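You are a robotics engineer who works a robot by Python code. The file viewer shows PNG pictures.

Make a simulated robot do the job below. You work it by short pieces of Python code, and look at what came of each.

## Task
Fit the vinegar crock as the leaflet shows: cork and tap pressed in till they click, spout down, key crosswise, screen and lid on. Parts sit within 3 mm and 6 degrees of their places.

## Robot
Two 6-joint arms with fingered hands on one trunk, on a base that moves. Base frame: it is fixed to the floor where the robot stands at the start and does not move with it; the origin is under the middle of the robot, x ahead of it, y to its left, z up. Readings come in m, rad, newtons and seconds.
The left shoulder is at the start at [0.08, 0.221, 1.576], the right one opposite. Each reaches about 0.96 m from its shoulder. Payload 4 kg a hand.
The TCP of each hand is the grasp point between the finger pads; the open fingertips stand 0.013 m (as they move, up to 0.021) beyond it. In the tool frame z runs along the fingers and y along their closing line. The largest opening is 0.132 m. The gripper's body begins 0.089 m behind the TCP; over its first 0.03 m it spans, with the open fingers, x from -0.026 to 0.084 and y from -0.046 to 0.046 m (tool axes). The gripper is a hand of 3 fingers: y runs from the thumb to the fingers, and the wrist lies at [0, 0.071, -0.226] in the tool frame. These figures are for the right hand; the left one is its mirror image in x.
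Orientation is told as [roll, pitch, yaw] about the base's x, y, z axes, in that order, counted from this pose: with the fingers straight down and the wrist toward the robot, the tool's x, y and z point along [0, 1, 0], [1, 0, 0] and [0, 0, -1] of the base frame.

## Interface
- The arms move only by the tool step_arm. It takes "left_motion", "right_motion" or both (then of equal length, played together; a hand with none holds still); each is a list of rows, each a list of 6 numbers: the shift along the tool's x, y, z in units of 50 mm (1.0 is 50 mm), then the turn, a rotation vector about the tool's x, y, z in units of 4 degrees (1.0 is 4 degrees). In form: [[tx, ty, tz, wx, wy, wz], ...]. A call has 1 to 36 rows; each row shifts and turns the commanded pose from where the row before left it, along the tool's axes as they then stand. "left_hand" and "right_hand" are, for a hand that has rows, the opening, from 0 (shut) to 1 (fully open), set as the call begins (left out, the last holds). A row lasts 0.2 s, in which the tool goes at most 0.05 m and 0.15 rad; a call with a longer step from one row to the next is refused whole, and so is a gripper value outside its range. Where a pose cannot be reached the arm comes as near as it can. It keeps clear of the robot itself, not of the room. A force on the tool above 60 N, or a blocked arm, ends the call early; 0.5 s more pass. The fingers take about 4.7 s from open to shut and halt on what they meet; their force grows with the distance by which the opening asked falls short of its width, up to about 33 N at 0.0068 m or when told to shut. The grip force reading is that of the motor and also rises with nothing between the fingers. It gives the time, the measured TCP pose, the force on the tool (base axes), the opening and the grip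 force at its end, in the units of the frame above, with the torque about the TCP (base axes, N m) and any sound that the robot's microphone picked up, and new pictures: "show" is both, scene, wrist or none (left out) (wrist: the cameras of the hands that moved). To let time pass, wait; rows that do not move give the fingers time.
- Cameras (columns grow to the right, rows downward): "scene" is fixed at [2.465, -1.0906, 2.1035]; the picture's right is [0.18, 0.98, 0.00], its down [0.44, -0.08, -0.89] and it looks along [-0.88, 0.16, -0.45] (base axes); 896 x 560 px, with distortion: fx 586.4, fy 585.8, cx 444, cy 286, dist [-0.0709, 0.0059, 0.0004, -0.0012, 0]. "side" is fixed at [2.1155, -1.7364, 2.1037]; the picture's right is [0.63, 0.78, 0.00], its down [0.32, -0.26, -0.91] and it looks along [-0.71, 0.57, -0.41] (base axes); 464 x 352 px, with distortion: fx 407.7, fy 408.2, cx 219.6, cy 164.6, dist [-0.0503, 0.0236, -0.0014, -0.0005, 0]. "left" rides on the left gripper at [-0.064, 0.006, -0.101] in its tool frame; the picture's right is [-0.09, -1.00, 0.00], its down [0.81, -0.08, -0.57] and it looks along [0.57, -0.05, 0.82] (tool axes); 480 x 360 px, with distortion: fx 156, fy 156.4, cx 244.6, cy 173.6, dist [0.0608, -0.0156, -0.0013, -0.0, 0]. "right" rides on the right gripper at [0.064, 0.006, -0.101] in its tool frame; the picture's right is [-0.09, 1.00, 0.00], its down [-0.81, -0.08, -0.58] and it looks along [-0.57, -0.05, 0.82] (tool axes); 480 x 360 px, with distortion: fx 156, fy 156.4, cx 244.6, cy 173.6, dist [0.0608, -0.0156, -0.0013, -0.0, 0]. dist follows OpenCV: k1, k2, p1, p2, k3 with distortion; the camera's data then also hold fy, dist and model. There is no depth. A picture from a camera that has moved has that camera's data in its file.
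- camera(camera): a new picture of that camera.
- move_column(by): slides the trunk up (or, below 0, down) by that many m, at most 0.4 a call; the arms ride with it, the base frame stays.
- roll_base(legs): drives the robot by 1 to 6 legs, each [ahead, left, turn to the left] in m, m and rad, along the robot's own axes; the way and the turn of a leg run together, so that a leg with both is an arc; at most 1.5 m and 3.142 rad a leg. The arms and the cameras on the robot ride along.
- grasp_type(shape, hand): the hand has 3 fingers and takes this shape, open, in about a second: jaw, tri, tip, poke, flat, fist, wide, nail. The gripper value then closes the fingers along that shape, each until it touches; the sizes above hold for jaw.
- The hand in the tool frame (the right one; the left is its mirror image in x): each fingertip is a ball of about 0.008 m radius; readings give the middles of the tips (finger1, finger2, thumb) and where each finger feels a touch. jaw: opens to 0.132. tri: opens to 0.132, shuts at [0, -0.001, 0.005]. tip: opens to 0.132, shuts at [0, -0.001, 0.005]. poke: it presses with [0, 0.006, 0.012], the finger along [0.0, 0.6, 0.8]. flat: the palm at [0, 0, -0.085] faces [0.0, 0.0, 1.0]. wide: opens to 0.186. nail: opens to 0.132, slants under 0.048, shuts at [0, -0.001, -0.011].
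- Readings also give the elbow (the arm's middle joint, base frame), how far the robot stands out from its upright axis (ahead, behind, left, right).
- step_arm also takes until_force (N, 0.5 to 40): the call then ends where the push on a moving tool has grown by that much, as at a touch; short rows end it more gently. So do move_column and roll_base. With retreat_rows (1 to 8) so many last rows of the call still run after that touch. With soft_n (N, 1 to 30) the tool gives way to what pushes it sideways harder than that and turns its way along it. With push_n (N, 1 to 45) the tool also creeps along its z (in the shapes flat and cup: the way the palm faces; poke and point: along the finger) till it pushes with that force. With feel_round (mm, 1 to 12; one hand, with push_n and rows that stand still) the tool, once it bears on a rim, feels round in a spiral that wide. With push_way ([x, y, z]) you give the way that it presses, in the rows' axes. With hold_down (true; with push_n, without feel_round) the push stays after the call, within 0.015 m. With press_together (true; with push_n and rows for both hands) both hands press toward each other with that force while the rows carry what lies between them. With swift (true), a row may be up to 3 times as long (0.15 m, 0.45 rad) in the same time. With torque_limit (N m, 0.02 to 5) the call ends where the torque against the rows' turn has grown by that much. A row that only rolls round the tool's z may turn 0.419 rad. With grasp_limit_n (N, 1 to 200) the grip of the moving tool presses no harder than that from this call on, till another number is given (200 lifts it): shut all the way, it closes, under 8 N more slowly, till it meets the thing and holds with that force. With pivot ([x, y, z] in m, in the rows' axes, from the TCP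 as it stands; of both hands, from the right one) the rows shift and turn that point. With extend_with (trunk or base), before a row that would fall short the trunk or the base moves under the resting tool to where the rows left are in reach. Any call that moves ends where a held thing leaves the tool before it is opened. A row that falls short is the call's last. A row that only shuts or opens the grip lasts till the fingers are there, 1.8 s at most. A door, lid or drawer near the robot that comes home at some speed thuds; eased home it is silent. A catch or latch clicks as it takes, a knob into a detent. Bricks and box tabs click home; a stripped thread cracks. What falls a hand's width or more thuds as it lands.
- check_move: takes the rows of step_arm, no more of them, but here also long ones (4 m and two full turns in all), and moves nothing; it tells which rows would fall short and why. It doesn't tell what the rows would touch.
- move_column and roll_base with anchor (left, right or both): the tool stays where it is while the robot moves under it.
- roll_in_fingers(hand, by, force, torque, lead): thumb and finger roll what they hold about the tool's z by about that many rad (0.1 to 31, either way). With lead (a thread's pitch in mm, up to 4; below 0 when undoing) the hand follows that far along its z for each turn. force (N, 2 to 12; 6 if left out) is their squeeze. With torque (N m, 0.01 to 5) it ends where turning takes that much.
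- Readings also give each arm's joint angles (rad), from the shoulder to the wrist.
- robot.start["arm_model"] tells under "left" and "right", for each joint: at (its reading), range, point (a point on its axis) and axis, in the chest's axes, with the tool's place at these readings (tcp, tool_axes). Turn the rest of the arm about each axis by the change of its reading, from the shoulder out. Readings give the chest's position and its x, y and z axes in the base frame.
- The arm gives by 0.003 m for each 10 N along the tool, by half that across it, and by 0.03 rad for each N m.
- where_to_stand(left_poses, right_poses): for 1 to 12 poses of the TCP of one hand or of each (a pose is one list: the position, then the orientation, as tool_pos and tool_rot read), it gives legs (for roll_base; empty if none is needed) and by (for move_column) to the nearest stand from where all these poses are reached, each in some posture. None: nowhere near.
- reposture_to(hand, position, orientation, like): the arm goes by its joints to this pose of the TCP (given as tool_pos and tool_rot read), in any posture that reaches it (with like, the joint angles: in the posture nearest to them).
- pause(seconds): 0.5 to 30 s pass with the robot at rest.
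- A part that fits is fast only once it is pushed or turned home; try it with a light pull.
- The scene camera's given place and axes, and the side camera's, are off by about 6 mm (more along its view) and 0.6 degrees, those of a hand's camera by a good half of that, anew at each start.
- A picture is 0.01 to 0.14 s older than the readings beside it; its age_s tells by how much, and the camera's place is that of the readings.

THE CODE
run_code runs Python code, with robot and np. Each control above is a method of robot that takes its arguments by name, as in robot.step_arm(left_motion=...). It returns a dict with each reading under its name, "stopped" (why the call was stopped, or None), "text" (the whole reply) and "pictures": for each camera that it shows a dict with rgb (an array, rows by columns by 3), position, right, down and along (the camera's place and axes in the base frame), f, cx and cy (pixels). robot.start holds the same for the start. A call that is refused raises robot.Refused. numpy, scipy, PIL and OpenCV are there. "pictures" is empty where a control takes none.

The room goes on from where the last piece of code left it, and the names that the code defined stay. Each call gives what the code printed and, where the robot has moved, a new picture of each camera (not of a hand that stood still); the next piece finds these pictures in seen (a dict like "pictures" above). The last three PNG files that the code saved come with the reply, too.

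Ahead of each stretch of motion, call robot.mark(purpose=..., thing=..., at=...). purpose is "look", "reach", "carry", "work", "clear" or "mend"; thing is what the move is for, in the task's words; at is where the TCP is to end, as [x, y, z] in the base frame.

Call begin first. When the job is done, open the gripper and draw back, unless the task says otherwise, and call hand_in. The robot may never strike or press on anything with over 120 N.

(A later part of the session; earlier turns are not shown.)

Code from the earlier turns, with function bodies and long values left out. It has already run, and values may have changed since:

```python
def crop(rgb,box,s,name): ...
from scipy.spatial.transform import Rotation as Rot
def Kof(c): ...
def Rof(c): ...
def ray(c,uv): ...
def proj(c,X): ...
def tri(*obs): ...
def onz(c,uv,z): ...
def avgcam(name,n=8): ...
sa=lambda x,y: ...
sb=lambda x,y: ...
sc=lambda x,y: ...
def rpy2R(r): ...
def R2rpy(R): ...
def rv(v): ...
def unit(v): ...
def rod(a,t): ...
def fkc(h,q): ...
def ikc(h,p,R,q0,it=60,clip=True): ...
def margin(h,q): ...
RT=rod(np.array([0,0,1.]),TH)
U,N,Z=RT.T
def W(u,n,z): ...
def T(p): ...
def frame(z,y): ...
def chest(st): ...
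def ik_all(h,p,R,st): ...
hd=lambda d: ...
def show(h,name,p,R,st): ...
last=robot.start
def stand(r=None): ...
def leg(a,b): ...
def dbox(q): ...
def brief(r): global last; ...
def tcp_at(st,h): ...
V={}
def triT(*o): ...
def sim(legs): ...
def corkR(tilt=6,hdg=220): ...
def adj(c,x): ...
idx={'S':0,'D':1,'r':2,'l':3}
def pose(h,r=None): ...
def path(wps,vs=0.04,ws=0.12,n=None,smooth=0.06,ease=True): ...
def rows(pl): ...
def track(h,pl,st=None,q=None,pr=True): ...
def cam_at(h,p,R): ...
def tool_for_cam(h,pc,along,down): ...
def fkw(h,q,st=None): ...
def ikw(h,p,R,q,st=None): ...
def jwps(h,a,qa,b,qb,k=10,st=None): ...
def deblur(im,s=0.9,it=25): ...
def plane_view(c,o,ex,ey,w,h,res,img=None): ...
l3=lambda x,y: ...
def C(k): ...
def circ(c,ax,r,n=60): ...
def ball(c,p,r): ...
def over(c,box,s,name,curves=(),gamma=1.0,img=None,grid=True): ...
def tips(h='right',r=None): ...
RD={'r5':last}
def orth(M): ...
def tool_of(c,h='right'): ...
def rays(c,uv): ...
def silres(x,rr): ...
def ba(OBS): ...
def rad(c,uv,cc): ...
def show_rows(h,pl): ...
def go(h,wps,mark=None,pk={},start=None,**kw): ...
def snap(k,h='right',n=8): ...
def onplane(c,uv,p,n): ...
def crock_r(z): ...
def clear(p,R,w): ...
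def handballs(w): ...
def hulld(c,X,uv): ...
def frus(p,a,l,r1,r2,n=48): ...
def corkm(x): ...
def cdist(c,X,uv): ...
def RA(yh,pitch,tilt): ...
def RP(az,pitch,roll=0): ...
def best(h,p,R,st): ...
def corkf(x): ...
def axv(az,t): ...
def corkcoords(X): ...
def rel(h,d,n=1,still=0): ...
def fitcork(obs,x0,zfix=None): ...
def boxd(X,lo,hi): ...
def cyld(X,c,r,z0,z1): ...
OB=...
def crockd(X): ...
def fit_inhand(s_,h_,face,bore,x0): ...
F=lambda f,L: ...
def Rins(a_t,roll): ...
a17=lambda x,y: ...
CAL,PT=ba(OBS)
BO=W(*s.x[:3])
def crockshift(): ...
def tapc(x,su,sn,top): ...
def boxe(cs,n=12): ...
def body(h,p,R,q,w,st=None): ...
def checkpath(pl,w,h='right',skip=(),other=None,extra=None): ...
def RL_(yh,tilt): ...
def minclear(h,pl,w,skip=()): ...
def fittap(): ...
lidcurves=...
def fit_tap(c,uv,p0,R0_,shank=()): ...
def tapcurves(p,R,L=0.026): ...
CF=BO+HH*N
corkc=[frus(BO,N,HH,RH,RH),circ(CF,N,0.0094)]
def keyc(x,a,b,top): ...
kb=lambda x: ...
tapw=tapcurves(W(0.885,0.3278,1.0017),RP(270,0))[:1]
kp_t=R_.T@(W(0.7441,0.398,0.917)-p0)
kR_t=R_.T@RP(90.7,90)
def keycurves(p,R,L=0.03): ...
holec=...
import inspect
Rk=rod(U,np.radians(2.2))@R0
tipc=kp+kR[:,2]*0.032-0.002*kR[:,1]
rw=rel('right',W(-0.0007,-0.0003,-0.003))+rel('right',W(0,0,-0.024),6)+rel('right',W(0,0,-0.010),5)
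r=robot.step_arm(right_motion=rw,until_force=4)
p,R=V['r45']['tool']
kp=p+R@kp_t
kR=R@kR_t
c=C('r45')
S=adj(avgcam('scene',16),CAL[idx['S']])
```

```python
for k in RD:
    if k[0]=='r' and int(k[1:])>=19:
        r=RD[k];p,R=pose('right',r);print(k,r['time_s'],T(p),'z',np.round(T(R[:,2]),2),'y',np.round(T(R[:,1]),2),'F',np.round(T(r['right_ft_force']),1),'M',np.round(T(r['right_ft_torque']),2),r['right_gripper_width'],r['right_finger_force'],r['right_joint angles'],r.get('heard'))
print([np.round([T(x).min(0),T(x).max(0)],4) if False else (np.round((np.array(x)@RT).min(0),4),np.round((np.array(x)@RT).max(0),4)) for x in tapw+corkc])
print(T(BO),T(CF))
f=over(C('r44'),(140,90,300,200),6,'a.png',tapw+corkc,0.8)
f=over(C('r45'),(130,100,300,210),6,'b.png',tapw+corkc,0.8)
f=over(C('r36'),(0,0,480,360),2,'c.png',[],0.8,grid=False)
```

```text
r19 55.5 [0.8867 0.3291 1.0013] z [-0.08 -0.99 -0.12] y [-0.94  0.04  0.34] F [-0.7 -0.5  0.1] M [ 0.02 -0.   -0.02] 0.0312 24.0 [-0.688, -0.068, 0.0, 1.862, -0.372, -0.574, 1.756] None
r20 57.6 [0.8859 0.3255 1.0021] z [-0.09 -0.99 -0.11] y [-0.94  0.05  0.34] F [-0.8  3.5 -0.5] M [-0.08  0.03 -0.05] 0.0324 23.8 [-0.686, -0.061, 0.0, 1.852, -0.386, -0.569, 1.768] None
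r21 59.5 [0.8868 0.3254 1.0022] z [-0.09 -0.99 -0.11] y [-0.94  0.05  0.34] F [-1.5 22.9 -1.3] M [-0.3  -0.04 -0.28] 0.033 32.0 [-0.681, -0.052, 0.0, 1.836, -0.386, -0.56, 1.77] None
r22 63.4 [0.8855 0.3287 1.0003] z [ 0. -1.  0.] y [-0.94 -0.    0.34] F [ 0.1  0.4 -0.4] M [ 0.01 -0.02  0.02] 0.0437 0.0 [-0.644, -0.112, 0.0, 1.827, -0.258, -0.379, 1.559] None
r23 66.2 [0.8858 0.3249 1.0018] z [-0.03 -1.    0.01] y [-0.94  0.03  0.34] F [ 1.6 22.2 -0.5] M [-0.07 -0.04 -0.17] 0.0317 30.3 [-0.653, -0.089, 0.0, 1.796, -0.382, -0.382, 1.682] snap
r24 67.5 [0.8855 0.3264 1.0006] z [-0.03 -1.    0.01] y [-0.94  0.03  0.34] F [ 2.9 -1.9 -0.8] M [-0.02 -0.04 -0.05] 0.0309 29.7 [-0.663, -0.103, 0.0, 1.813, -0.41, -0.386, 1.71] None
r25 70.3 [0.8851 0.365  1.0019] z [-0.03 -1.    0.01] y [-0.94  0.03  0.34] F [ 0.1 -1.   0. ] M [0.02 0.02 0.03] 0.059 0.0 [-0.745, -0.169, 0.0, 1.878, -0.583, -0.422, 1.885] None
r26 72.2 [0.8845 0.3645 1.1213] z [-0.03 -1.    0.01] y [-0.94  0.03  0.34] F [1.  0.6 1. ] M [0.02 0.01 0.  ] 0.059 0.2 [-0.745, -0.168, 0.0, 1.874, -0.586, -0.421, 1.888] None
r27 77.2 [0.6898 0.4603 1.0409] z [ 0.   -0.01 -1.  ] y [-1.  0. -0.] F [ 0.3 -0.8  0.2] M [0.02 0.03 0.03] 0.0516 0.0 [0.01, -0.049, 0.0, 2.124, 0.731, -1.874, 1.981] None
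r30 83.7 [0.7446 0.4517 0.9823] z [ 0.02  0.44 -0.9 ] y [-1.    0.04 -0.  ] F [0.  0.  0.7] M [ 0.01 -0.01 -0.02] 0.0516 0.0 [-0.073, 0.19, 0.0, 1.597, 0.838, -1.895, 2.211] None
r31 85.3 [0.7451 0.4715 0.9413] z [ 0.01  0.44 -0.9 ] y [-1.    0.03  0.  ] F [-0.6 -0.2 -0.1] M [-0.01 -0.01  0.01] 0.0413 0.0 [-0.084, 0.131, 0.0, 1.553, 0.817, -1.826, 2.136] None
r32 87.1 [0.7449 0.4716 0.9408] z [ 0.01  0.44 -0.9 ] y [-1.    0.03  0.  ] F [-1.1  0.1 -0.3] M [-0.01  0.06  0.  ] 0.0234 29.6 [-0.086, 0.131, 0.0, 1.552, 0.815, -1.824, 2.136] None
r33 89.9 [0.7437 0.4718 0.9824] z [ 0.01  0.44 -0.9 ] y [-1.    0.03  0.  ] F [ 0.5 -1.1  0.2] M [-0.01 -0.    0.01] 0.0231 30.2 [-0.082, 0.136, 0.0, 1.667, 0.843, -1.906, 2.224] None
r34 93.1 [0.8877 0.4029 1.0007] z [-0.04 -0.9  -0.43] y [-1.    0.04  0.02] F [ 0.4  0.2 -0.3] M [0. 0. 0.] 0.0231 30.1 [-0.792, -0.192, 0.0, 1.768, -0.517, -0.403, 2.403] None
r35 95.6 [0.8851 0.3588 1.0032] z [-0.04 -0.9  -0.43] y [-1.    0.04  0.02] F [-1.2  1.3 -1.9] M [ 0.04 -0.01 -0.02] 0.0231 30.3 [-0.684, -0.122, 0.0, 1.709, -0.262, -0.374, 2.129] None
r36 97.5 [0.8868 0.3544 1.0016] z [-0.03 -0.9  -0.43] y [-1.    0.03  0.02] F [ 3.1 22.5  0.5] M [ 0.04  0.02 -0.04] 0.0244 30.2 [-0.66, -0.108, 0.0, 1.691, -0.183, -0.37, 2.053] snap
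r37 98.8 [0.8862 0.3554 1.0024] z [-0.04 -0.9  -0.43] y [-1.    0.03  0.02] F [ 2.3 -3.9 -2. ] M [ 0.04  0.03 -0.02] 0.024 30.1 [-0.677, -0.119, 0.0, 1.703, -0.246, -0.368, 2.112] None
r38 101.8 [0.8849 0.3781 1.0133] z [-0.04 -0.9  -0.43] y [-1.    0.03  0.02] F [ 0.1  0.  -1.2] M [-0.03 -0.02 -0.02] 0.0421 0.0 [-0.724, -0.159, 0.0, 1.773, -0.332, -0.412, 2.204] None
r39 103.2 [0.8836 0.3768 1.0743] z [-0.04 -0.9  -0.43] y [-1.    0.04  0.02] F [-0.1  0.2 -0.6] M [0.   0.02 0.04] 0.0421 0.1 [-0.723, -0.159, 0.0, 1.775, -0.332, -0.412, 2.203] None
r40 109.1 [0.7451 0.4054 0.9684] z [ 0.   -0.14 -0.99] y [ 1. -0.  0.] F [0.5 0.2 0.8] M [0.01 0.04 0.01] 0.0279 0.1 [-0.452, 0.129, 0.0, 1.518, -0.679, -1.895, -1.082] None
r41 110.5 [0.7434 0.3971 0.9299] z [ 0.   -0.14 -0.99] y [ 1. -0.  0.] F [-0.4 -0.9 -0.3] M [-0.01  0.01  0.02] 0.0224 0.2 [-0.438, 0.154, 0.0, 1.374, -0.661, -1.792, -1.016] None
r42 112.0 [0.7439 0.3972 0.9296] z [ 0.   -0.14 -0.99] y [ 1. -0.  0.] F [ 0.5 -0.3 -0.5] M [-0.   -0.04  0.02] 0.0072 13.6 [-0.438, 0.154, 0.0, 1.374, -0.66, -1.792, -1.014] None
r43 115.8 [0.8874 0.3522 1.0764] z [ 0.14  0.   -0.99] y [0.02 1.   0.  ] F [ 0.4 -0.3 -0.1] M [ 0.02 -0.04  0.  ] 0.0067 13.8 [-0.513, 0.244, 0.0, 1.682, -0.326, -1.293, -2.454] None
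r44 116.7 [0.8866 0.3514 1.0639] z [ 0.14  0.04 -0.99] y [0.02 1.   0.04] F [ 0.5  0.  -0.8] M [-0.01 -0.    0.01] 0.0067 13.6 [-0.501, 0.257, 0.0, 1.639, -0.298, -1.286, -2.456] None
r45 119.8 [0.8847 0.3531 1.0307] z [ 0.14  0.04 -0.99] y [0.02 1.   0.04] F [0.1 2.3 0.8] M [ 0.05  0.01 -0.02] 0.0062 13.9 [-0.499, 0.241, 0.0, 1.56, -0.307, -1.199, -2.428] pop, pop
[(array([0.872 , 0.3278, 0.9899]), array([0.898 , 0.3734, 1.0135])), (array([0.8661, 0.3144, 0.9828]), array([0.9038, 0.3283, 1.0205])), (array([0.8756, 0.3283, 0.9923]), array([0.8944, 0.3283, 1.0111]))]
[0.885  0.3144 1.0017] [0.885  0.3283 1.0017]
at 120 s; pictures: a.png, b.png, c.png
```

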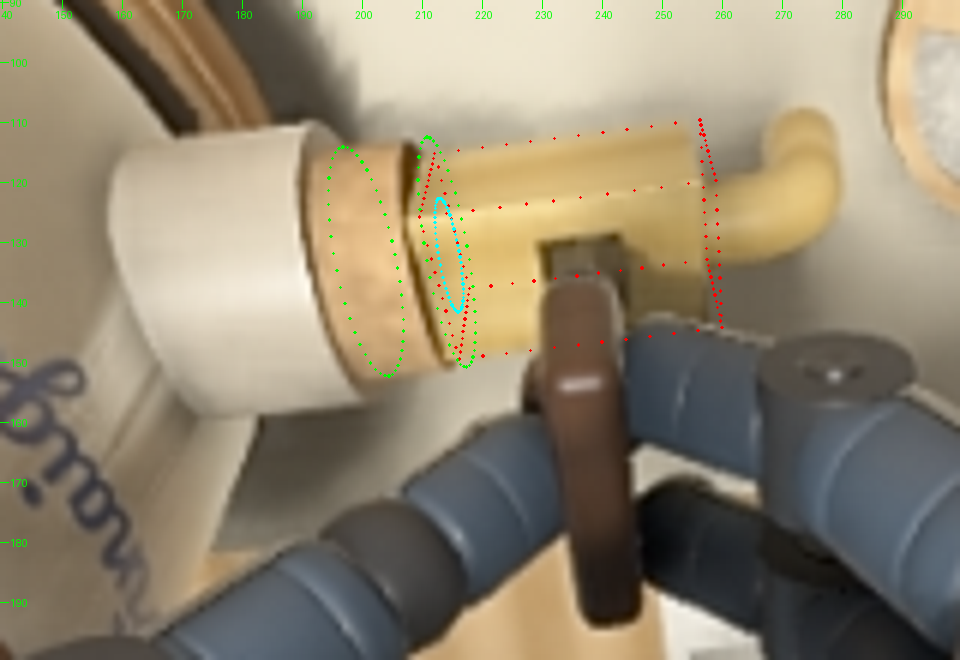

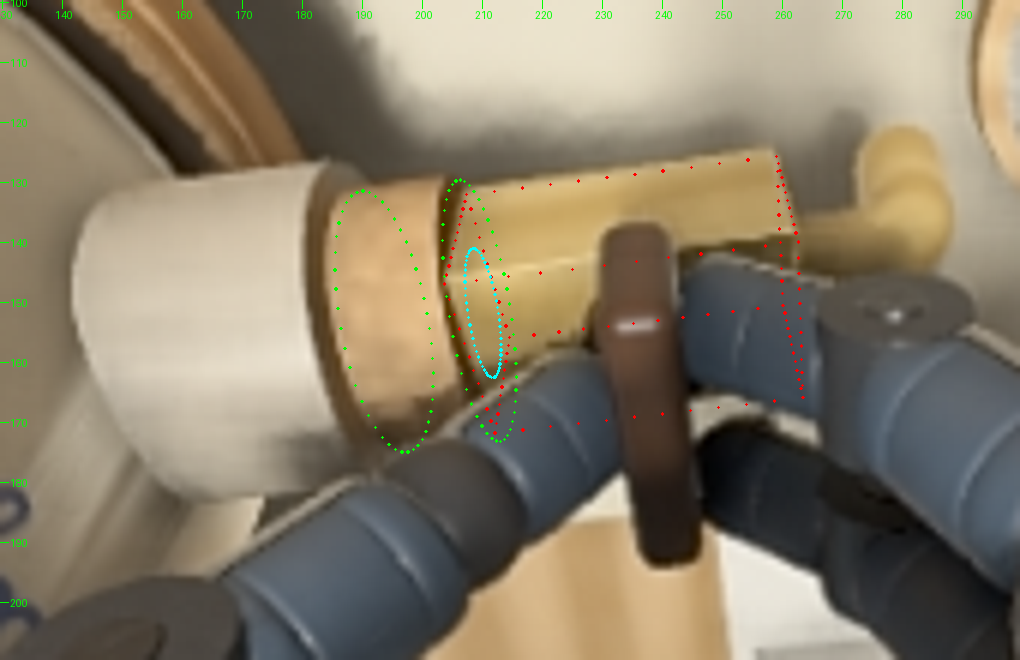

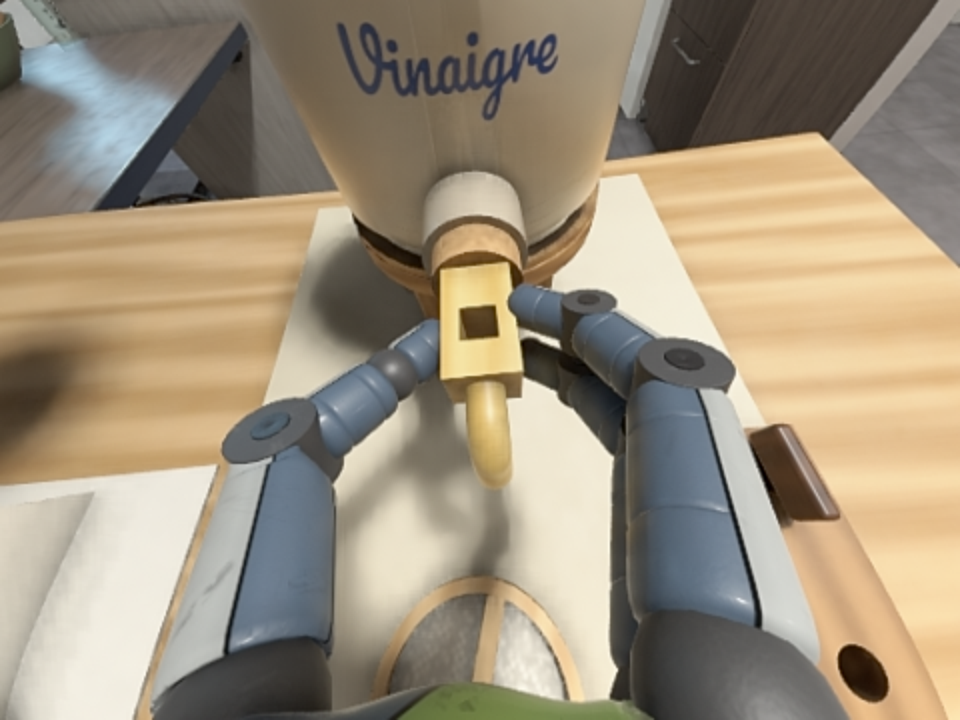

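```python
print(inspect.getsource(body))
print(OB.keys())
R_T=RP(90,90)
print([np.round(T(R_T[:,i]),2) for i in range(3)])
pT=W(0.885,0.352,1.0055)
pl=path([pose('right'),(W(0.885,0.353,1.031),R_T),(pT,R_T)],smooth=0)
checkpath(pl,0.026,skip=('tap',),other=('left',[pose('left')],0.024))
f=over(C('r37'),(180,110,300,230),8,'a.png',[],0.8)
f=over(C('r42'),(190,105,290,205),9,'b.png',[],0.8)
f=over(V['l43'],(70,10,170,110),9,'c.png',[],0.8)
```

```text
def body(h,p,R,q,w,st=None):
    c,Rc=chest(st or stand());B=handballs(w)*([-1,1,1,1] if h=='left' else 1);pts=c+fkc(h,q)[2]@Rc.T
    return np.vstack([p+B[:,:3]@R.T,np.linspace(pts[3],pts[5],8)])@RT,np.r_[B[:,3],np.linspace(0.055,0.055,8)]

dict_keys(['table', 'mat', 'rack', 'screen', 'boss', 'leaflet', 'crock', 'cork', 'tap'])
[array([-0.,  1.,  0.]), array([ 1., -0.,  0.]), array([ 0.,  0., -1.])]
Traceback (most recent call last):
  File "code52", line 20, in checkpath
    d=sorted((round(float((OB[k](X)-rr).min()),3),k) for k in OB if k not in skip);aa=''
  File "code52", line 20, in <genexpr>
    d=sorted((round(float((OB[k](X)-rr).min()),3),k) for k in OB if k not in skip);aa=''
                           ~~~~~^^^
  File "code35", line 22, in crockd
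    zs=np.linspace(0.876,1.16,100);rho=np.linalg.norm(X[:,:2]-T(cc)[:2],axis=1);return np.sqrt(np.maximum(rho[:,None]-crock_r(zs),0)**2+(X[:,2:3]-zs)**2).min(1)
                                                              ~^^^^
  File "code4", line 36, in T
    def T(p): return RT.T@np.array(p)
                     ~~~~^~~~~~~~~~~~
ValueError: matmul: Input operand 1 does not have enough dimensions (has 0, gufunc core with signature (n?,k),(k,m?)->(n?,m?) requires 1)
at 120 s; pictures: none, as the robot has not moved
```

```python
cc=W(0.8855,0.2035,1.156)
import types
def _names(co):
    s=set(co.co_names)
    for k_ in co.co_consts:
        if isinstance(k_,types.CodeType): s|=_names(k_)
    return s
G_=globals();used=set()
for fn in [go,path,rel,rows,brief,pose,snap,over,lidcurves,RP,checkpath,minclear,triT,C,onz,onplane,circ,avgcam,jwps,track,best,body,handballs,proj,ray,adj,stand,chest,ikc,fkc,ikw,fkw,margin,cam_at,tool_of,rpy2R,crock_r,T,W,hd,frame,tri]+list(OB.values()):
    used|={n_ for n_ in _names(fn.__code__) if n_ in G_ and not isinstance(G_[n_],(types.FunctionType,types.ModuleType,type))}
print(used)
checkpath(pl,0.026,skip=('tap',),other=('left',[pose('left')],0.024))
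f=over(C('r37'),(180,110,300,230),8,'a.png',[],0.8)
f=over(C('r42'),(190,105,290,205),9,'b.png',[],0.8)
f=over(V['l43'],(70,10,170,110),9,'c.png',[],0.8)
```

```text
{'last', 'OB', 'CAL', 'RD', 'LZ_t', 'AM', 'R0', 'Z', 'TH', 'robot', 'RT', 'HC', 'LK_t', 'idx', 'V', 'cc'}
0 [0.885 0.353 1.031] [-0.49  0.25  0.    1.54 -0.3  -1.19 -2.43] e0.000 [(-0.002, 'cork'), (-0.0, 'crock')] arms 0.147
1 [0.885 0.353 1.031] [-0.5   0.26  0.    1.53 -0.34 -1.21 -2.37] e0.000 [(-0.002, 'cork'), (0.0, 'crock')] arms 0.143
2 [0.885 0.353 1.031] [-0.52  0.27  0.    1.51 -0.41 -1.27 -2.25] e0.000 [(-0.002, 'cork'), (0.002, 'crock')] arms 0.134
3 [0.885 0.353 1.031] [-0.54  0.29  0.    1.49 -0.48 -1.33 -2.13] e0.000 [(-0.001, 'cork'), (0.005, 'crock')] arms 0.127
4 [0.885 0.353 1.031] [-0.55  0.31  0.    1.46 -0.53 -1.39 -2.02] e0.000 [(-0.0, 'cork'), (0.009, 'boss')] arms 0.120
5 [0.885 0.353 1.031] [-0.56  0.33  0.    1.43 -0.58 -1.46 -1.91] e0.000 [(0.001, 'cork'), (0.011, 'boss')] arms 0.114
6 [0.885 0.353 1.031] [-0.57  0.35  0.    1.4  -0.61 -1.53 -1.81] e0.000 [(0.003, 'cork'), (0.012, 'boss')] arms 0.110
7 [0.885 0.353 1.031] [-0.58  0.38  0.    1.36 -0.64 -1.6  -1.71] e0.000 [(0.005, 'cork'), (0.015, 'boss')] arms 0.106
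8 [0.885 0.353 1.031] [-0.58  0.41  0.    1.31 -0.66 -1.67 -1.61] e0.000 [(0.007, 'cork'), (0.017, 'boss')] arms 0.103
9 [0.885 0.353 1.031] [-0.59  0.44  0.    1.27 -0.67 -1.74 -1.51] e0.000 [(0.009, 'cork'), (0.02, 'boss')] arms 0.102
10 [0.885 0.353 1.031] [-0.59  0.47  0.    1.22 -0.67 -1.81 -1.42] e0.000 [(0.012, 'cork'), (0.022, 'boss')] arms 0.103
11 [0.885 0.353 1.031] [-0.59  0.5   0.    1.17 -0.66 -1.87 -1.32] e0.000 [(0.014, 'cork'), (0.025, 'boss')] arms 0.096
12 [0.885 0.353 1.031] [-0.58  0.53  0.    1.11 -0.64 -1.93 -1.21] e0.000 [(0.015, 'cork'), (0.025, 'boss')] arms 0.090
13 [0.885 0.353 1.031] [-0.58  0.57  0.    1.06 -0.61 -1.98 -1.11] e0.000 [(0.012, 'cork'), (0.022, 'boss')] arms 0.085
14 [0.885 0.353 1.023] [-0.57  0.6   0.    0.98 -0.57 -2.   -1.01] e0.000 [(0.006, 'cork'), (0.018, 'boss')] arms 0.085
15 [0.885 0.352 1.006] [-0.57  0.61  0.    0.91 -0.56 -1.95 -0.97] e0.000 [(0.004, 'cork'), (0.016, 'boss')] arms 0.093
at 120 s; pictures: a.png, b.png, c.png
```

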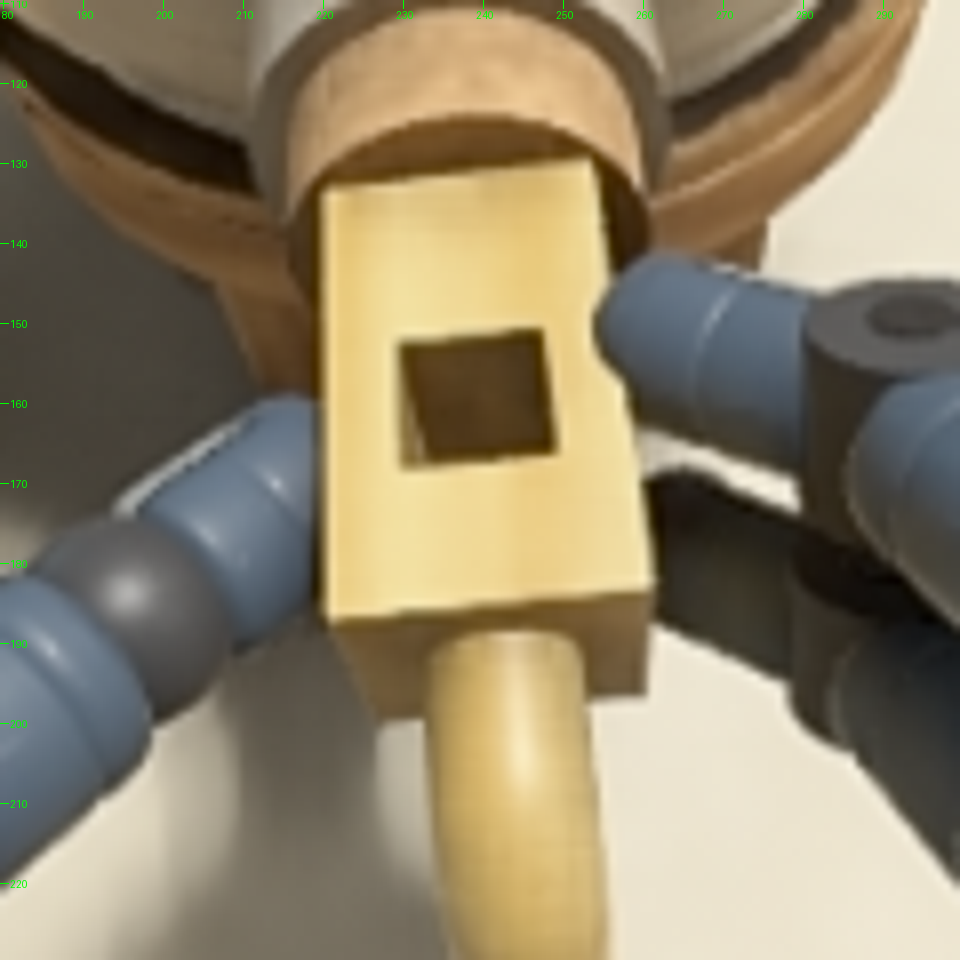

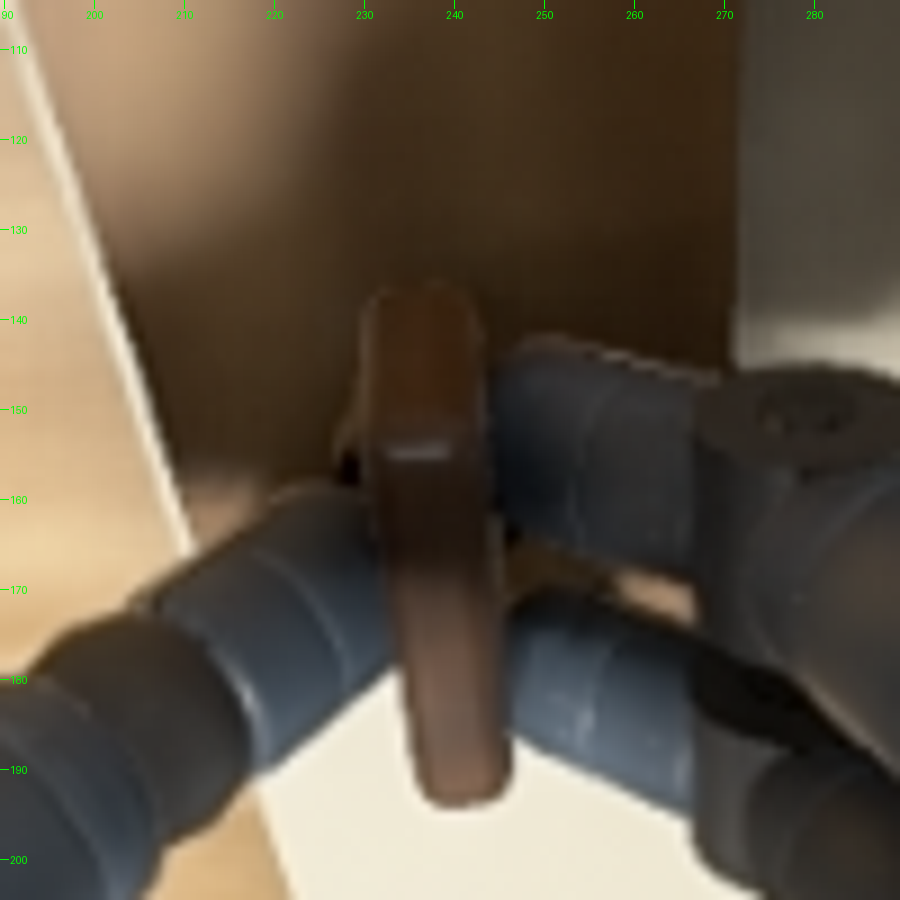

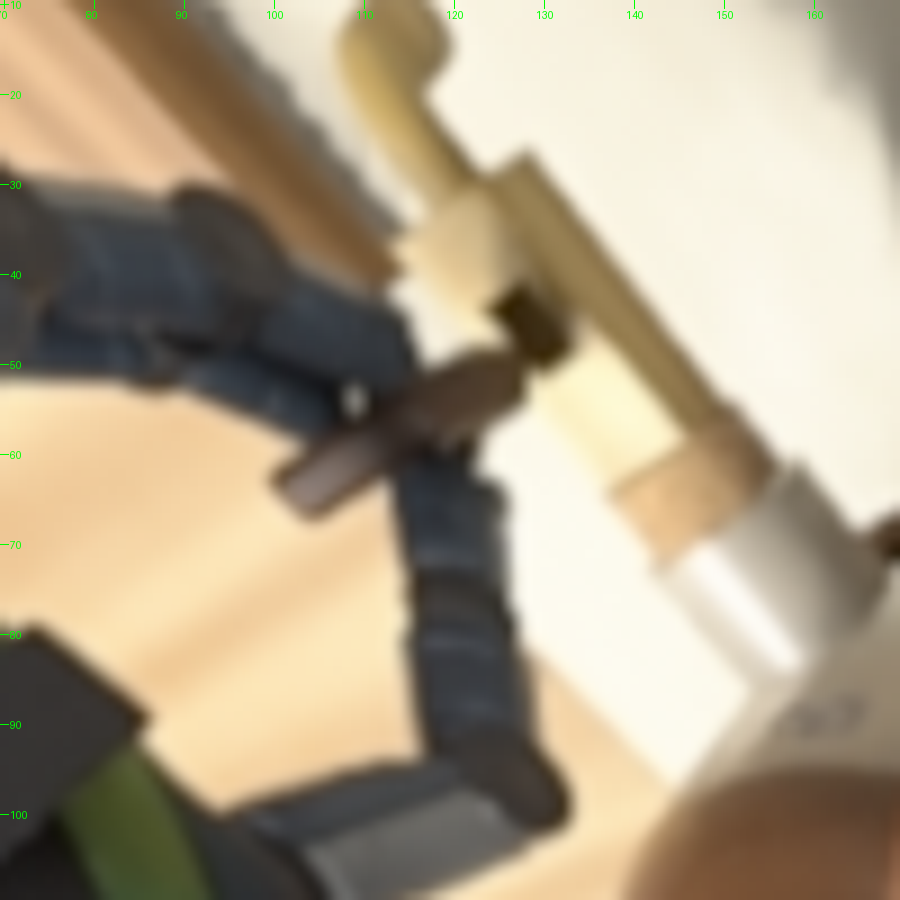

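```python
pa,Ra=V['r45']['tool']
piv_t=kp_t+0.012*kR_t[:,2]-0.0011*kR_t[:,1]
piv=pa+Ra@piv_t;print(T(piv))
wp=[]
for a_ in np.linspace(0,90,10)[1:]:
    Rb=rod(Z,-np.radians(a_))@Ra;wp.append((piv+W(0.0002,0.0005,0.0008)-Rb@piv_t,Rb))
checkpath([(pa,Ra)]+wp,0.007,other=('left',[pose('left')],0.024))
r=go('right',wp,('mend','cork and tap'),dict(n=18,smooth=0),start=(pa,Ra),torque_limit=0.12)
snap('r46');p,R=V['r46']['tool'];kp=p+R@kp_t;kR=R@kR_t;c=C('r46');print(T(kp),T(wp[-1][0]))
f=over(c,(180,100,300,220),8,'a.png',[],0.8)
f=over(c,(180,100,300,220),8,'b.png',tapw+corkc+keycurves(kp,kR)[:1],0.8)
S=adj(avgcam('scene',16),CAL[idx['S']]);S46=S
f=over(S,(648,316,708,366),16,'c.png',tapw+corkc,0.8)
```

```text
[0.8848 0.3534 1.0054]
0 [0.885 0.353 1.031] [-0.49  0.25  0.    1.54 -0.3  -1.19 -2.43] e0.000 [(0.002, 'tap'), (0.004, 'crock')] arms 0.146
1 [0.886 0.354 1.031] [-0.52  0.26  0.    1.53 -0.41 -1.26 -2.24] e0.000 [(0.003, 'tap'), (0.006, 'cork')] arms 0.134
2 [0.886 0.354 1.031] [-0.54  0.28  0.    1.51 -0.5  -1.34 -2.05] e0.000 [(0.003, 'tap'), (0.007, 'cork')] arms 0.124
3 [0.885 0.354 1.031] [-0.56  0.3   0.    1.48 -0.58 -1.43 -1.88] e0.000 [(0.003, 'tap'), (0.008, 'cork')] arms 0.115
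4 [0.885 0.354 1.031] [-0.58  0.32  0.    1.44 -0.63 -1.53 -1.72] e0.000 [(0.003, 'tap'), (0.009, 'cork')] arms 0.108
5 [0.885 0.353 1.031] [-0.59  0.35  0.    1.4  -0.66 -1.63 -1.57] e0.000 [(0.003, 'tap'), (0.01, 'cork')] arms 0.102
6 [0.885 0.353 1.031] [-0.6   0.39  0.    1.35 -0.68 -1.73 -1.42] e0.000 [(0.003, 'tap'), (0.012, 'cork')] arms 0.099
7 [0.885 0.353 1.031] [-0.6   0.42  0.    1.29 -0.68 -1.82 -1.27] e0.000 [(0.003, 'tap'), (0.013, 'cork')] arms 0.097
8 [0.885 0.353 1.031] [-0.6   0.46  0.    1.24 -0.65 -1.91 -1.11] e0.000 [(0.003, 'tap'), (0.01, 'cork')] arms 0.098
9 [0.885 0.353 1.031] [-0.6   0.49  0.    1.18 -0.61 -1.99 -0.95] e0.000 [(0.003, 'tap'), (0.008, 'cork')] arms 0.097
stopped: None t 123.7 stand [  0.792   0.904 -82.934   1.572]
left T [1.0985 0.2692 1.3031] F [-0.6 -0.2 -2.2] M [-0.03 -0.   -0.03] w 0.023 g 20.1 q [-0.012, 0.576, 0.0, 1.878, -0.384, -1.759, -2.295]
right T [0.8834 0.352  1.0319] F [-0.4  0.3 -0.1] M [-0.01  0.03 -0.01] w 0.0061 g 14.3 q [-0.602, 0.478, 0.0, 1.208, -0.625, -2.007, -0.956]
left_touch [[-0.0073, 0.0135, 0.0058], [0.009, 0.0154, 0.0038], [0.0004, -0.0125, 0.0037]]
right_touch [[0.0121, 0.0044, 0.0058], [-0.0123, 0.004, 0.0052], [0.0003, -0.0045, 0.0039]]
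right joints allow a turn about the tool's z of [0.0, -2.094]
pose cam-vs-reading [ 0.0025  0.0008 -0.    ] mean [0.8846 0.3524 1.0319]
[0.8853 0.353  1.0187] [0.885  0.3534 1.0315]
at 124 s; pictures: scene, right, side, a.png, b.png, c.png
```

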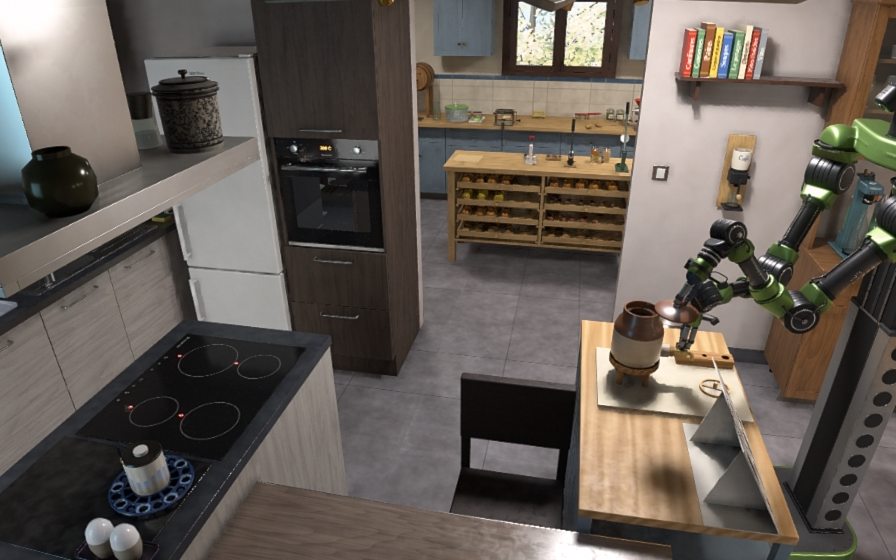

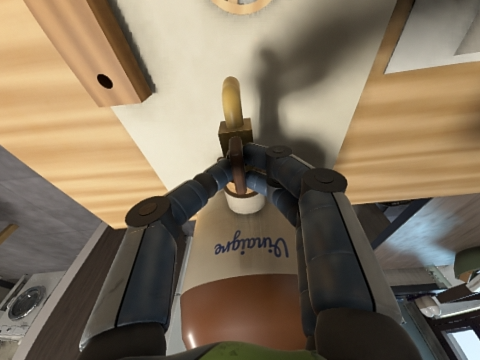

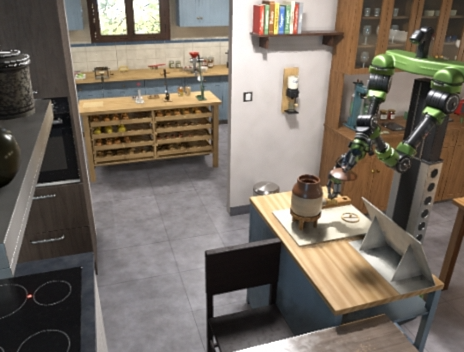

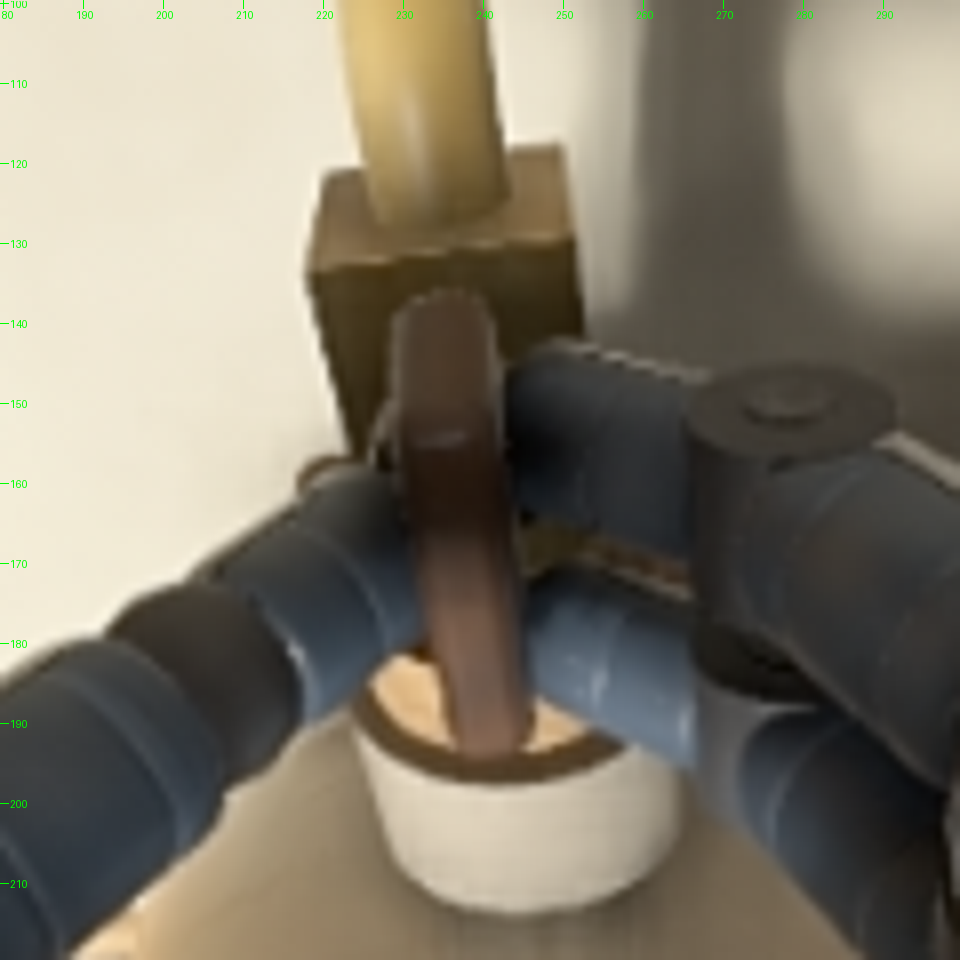

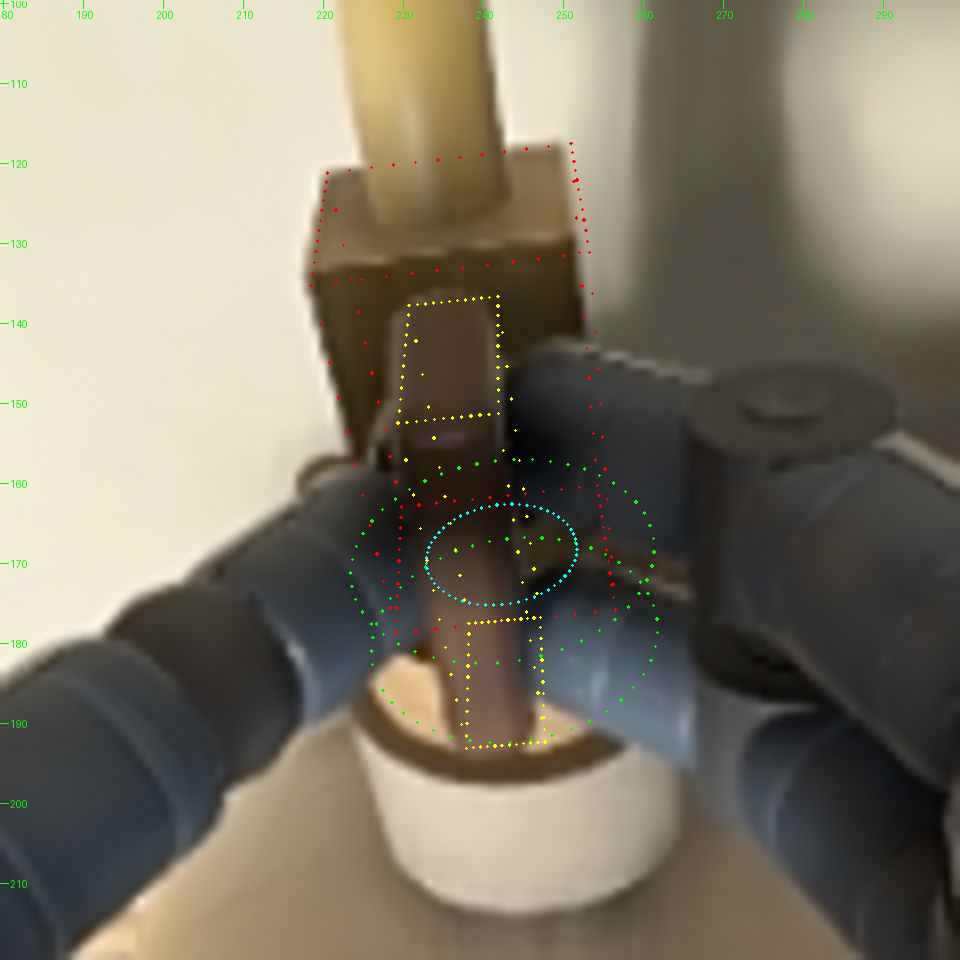

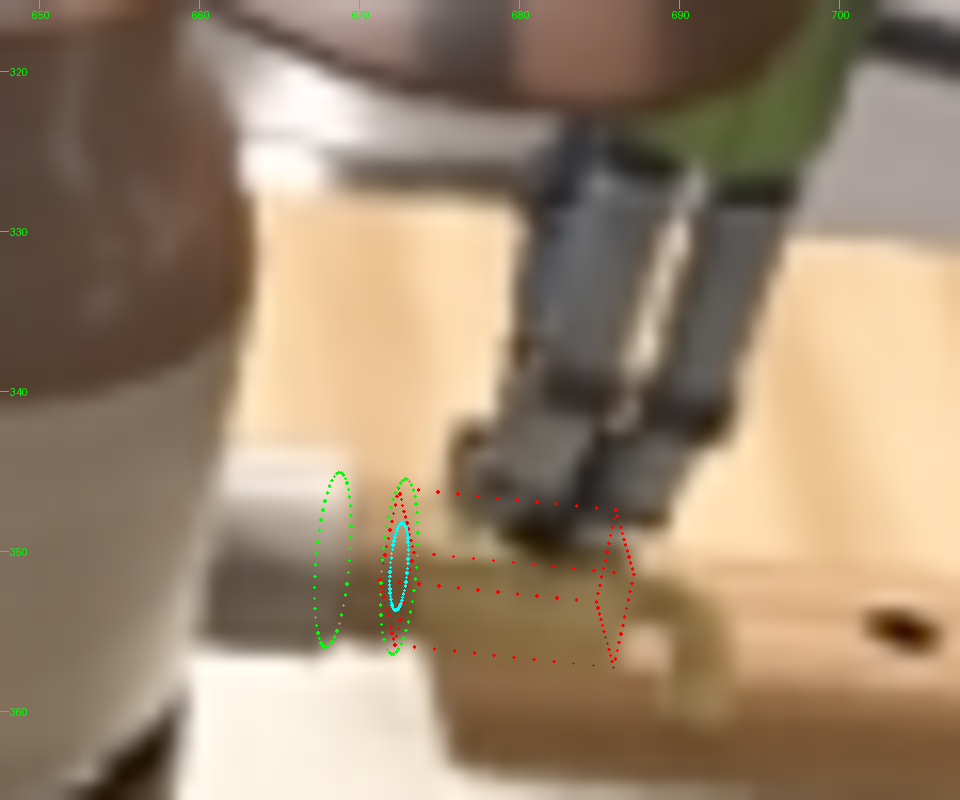

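```python
for k in RD:
    if k[0]=='r': print(k,RD[k]['right_gripper_width'],RD[k]['right_finger_force'],RD[k]['right_fingertips'])
print([j['range'] for j in robot.start['arm_model']['right']['joints']] if 'joints' in robot.start['arm_model']['right'] else robot.start['arm_model']['right'])
snap('l46','left')
f=over(V['l46'],(70,0,170,100),9,'c.png',[],0.8)
f=over(V['l43'],(70,0,170,100),9,'b.png',[],0.8)
print([np.round(T(R[:,i]),3) for i in range(3)])
```

```text
r5 0.0654 0.2 [[0.0121, 0.0416, 0.0053], [-0.0124, 0.0403, 0.0049], [0.0006, -0.0409, 0.0034]]
r6 0.0654 0.0 [[0.0121, 0.0416, 0.0053], [-0.0124, 0.0403, 0.0049], [0.0006, -0.0409, 0.0034]]
r0 0.132 0.0 [[0.012, 0.0744, 0.0048], [-0.0119, 0.0734, 0.0049], [0.0, -0.0748, 0.0035]]
r7 0.0557 0.1 [[0.011, 0.0347, 0.0052], [-0.0125, 0.035, 0.0051], [-0.0003, -0.0375, 0.0041]]
r8 0.0558 0.2 [[0.0118, 0.036, 0.0051], [-0.0118, 0.0358, 0.0043], [-0.0003, -0.0375, 0.0041]]
r9 0.0558 0.1 [[0.0118, 0.036, 0.0051], [-0.0118, 0.0358, 0.0043], [-0.0003, -0.0375, 0.0041]]
r10 0.0558 0.0 [[0.0118, 0.036, 0.0051], [-0.0118, 0.0358, 0.0043], [-0.0003, -0.0375, 0.0041]]
r11 0.0282 5.7 [[0.012, 0.0205, 0.004], [-0.0127, 0.0196, 0.0053], [0.0002, -0.0204, 0.0031]]
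r12 0.0282 6.2 [[0.012, 0.0205, 0.004], [-0.0127, 0.0196, 0.0053], [0.0002, -0.0204, 0.0031]]
r13 0.0604 0.1 [[0.0121, 0.0373, 0.0052], [-0.0119, 0.0382, 0.0049], [0.0, -0.0394, 0.0043]]
r14 0.0591 0.0 [[0.0121, 0.0373, 0.0052], [-0.0119, 0.0382, 0.0049], [0.0001, -0.0384, 0.0046]]
r15 0.0504 0.0 [[0.0116, 0.0327, 0.0051], [-0.0116, 0.0329, 0.0045], [0.0002, -0.0341, 0.0036]]
r16 0.0314 24.1 [[0.0123, 0.0218, 0.0055], [-0.0119, 0.0235, 0.005], [0.0001, -0.0207, 0.0023]]
r17 0.0307 24.3 [[0.0123, 0.0218, 0.0055], [-0.0119, 0.0235, 0.005], [-0.0005, -0.0217, 0.0028]]
r18 0.0307 23.8 [[0.0123, 0.0218, 0.0055], [-0.0119, 0.0235, 0.005], [-0.0005, -0.0217, 0.0028]]
r19 0.0312 24.0 [[0.0124, 0.0212, 0.0042], [-0.0117, 0.0221, 0.004], [-0.0005, -0.0217, 0.0028]]
r20 0.0324 23.8 [[0.0124, 0.0212, 0.0042], [-0.0117, 0.0221, 0.004], [-0.0005, -0.0237, 0.003]]
r21 0.033 32.0 [[0.0122, 0.0212, 0.0026], [-0.0117, 0.0221, 0.004], [-0.0006, -0.0223, 0.0025]]
r22 0.0437 0.0 [[0.0121, 0.0301, 0.0051], [-0.012, 0.03, 0.0052], [0.0004, -0.0309, 0.0034]]
r23 0.0317 30.3 [[0.0117, 0.0214, 0.0043], [-0.0124, 0.0207, 0.0034], [-0.0001, -0.0221, 0.0025]]
r24 0.0309 29.7 [[0.0117, 0.0214, 0.0043], [-0.0113, 0.021, 0.0055], [0.0001, -0.0219, 0.003]]
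r25 0.059 0.0 [[0.0117, 0.0371, 0.0053], [-0.0122, 0.0377, 0.0056], [-0.0002, -0.0391, 0.0042]]
r26 0.059 0.2 [[0.0117, 0.0371, 0.0053], [-0.0122, 0.0377, 0.0056], [-0.0002, -0.0391, 0.0042]]
r27 0.0516 0.0 [[0.0119, 0.0342, 0.0054], [-0.0125, 0.0344, 0.0058], [0.0003, -0.035, 0.0038]]
r30 0.0516 0.0 [[0.0119, 0.0342, 0.0054], [-0.0125, 0.0344, 0.0058], [0.0003, -0.035, 0.0038]]
r31 0.0413 0.0 [[0.0119, 0.0282, 0.005], [-0.0127, 0.0297, 0.0055], [0.0002, -0.0295, 0.004]]
r32 0.0234 29.6 [[0.0126, 0.0191, 0.0054], [-0.0124, 0.0197, 0.0056], [-0.0002, -0.0167, 0.0024]]
r33 0.0231 30.2 [[0.0126, 0.0191, 0.0054], [-0.0124, 0.0197, 0.0056], [0.0, -0.0182, 0.0031]]
r34 0.0231 30.1 [[0.0126, 0.0191, 0.0054], [-0.0124, 0.0197, 0.0056], [0.0, -0.0182, 0.0031]]
r35 0.0231 30.3 [[0.0126, 0.0191, 0.0054], [-0.0124, 0.0197, 0.0056], [0.0, -0.0182, 0.0031]]
r36 0.0244 30.2 [[0.0118, 0.0188, 0.0042], [-0.0122, 0.0187, 0.004], [0.0002, -0.0187, 0.0017]]
r37 0.024 30.1 [[0.0118, 0.0188, 0.0042], [-0.012, 0.0195, 0.0048], [0.0, -0.0172, 0.0026]]
r38 0.0421 0.0 [[0.0127, 0.029, 0.0056], [-0.0117, 0.0297, 0.005], [-0.0005, -0.03, 0.0042]]
r39 0.0421 0.1 [[0.0127, 0.029, 0.0056], [-0.0117, 0.0297, 0.005], [-0.0005, -0.03, 0.0042]]
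r40 0.0279 0.1 [[0.012, 0.0224, 0.0044], [-0.0121, 0.0227, 0.0044], [-0.0004, -0.0248, 0.0035]]
r41 0.0224 0.2 [[0.012, 0.0192, 0.0054], [-0.012, 0.0188, 0.0057], [-0.0004, -0.0202, 0.0037]]
r42 0.0072 13.6 [[0.0127, 0.01, 0.0049], [-0.0122, 0.0098, 0.0039], [-0.0001, -0.0119, 0.0028]]
r43 0.0067 13.8 [[0.0127, 0.01, 0.0049], [-0.0122, 0.0098, 0.0039], [-0.0001, -0.0119, 0.0028]]
r44 0.0067 13.6 [[0.0127, 0.01, 0.0049], [-0.0122, 0.0098, 0.0039], [-0.0001, -0.0119, 0.0028]]
r45 0.0062 13.9 [[0.0127, 0.01, 0.0049], [-0.0122, 0.0098, 0.0039], [-0.0001, -0.0119, 0.0028]]
r46 0.0061 14.3 [[0.0121, 0.009, 0.0057], [-0.0122, 0.0098, 0.0039], [0.0003, -0.0108, 0.0042]]
{'at': [0.09617, 0.76812, 0.0, 0.56147, -0.06842, -2.02266, -0.10385], 'range': [[-1.8675, 1.8675], [-1.15192, 2.16421], [0.0, 0.0], [0.03491, 2.56563], [-2.86234, 2.86234], [-2.00713, 2.00713], [-3.00197, 3.00197]], 'point': [[0.0746, -0.2222, 0.1038], [0.075, -0.2221, 0.0002], [0.153, -0.2296, -0.0805], [0.3622, -0.2496, -0.2422], [0.4592, -0.2589, -0.3049], [0.6842, -0.2805, -0.3598], [0.6394, -0.2805, -0.4136]], 'axis': [[0.0032, 0.0008, -1.0], [-0.096, -0.9954, -0.0011], [0.0, 0.0, 0.0], [-0.096, -0.9954, -0.0011], [0.9673, -0.0931, -0.2359], [-0.0797, -0.9947, 0.0653], [-0.6389, 0.0007, -0.7693]], 'slides': [False, False, False, False, False, False, False], 'tcp': [0.6146, -0.2803, -0.5858], 'tool_axes': [[0.0, 1.0, 0.0009], [1.0, 0.0, 0.0051], [0.0051, 0.0009, -1.0]], 'ax': [array([ 0.0032,  0.0008, -1.    ]), array([-0.096 , -0.9954, -0.0011]), None, array([-0.096 , -0.9954, -0.0011]), array([ 0.9673, -0.0931, -0.2359]), array([-0.0797, -0.9947,  0.0653]), array([-0.6389,  0.0007, -0.7693])], 'pt': array([[ 0.0746, -0.2222,  0.1038],
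       [ 0.075 , -0.2221,  0.0002],
       [ 0.153 , -0.2296, -0.0805],
       [ 0.3622, -0.2496, -0.2422],
       [ 0.4592, -0.2589, -0.3049],
       [ 0.6842, -0.2805, -0.3598],
       [ 0.6394, -0.2805, -0.4136]])}
pose cam-vs-reading [-0.0008  0.0008 -0.0017] mean [1.0982 0.2696 1.3022]
[array([ 0.018,  0.99 , -0.139]), array([ 0.999, -0.014,  0.032]), array([ 0.03 , -0.139, -0.99 ])]
at 124 s; pictures: c.png, b.png
```

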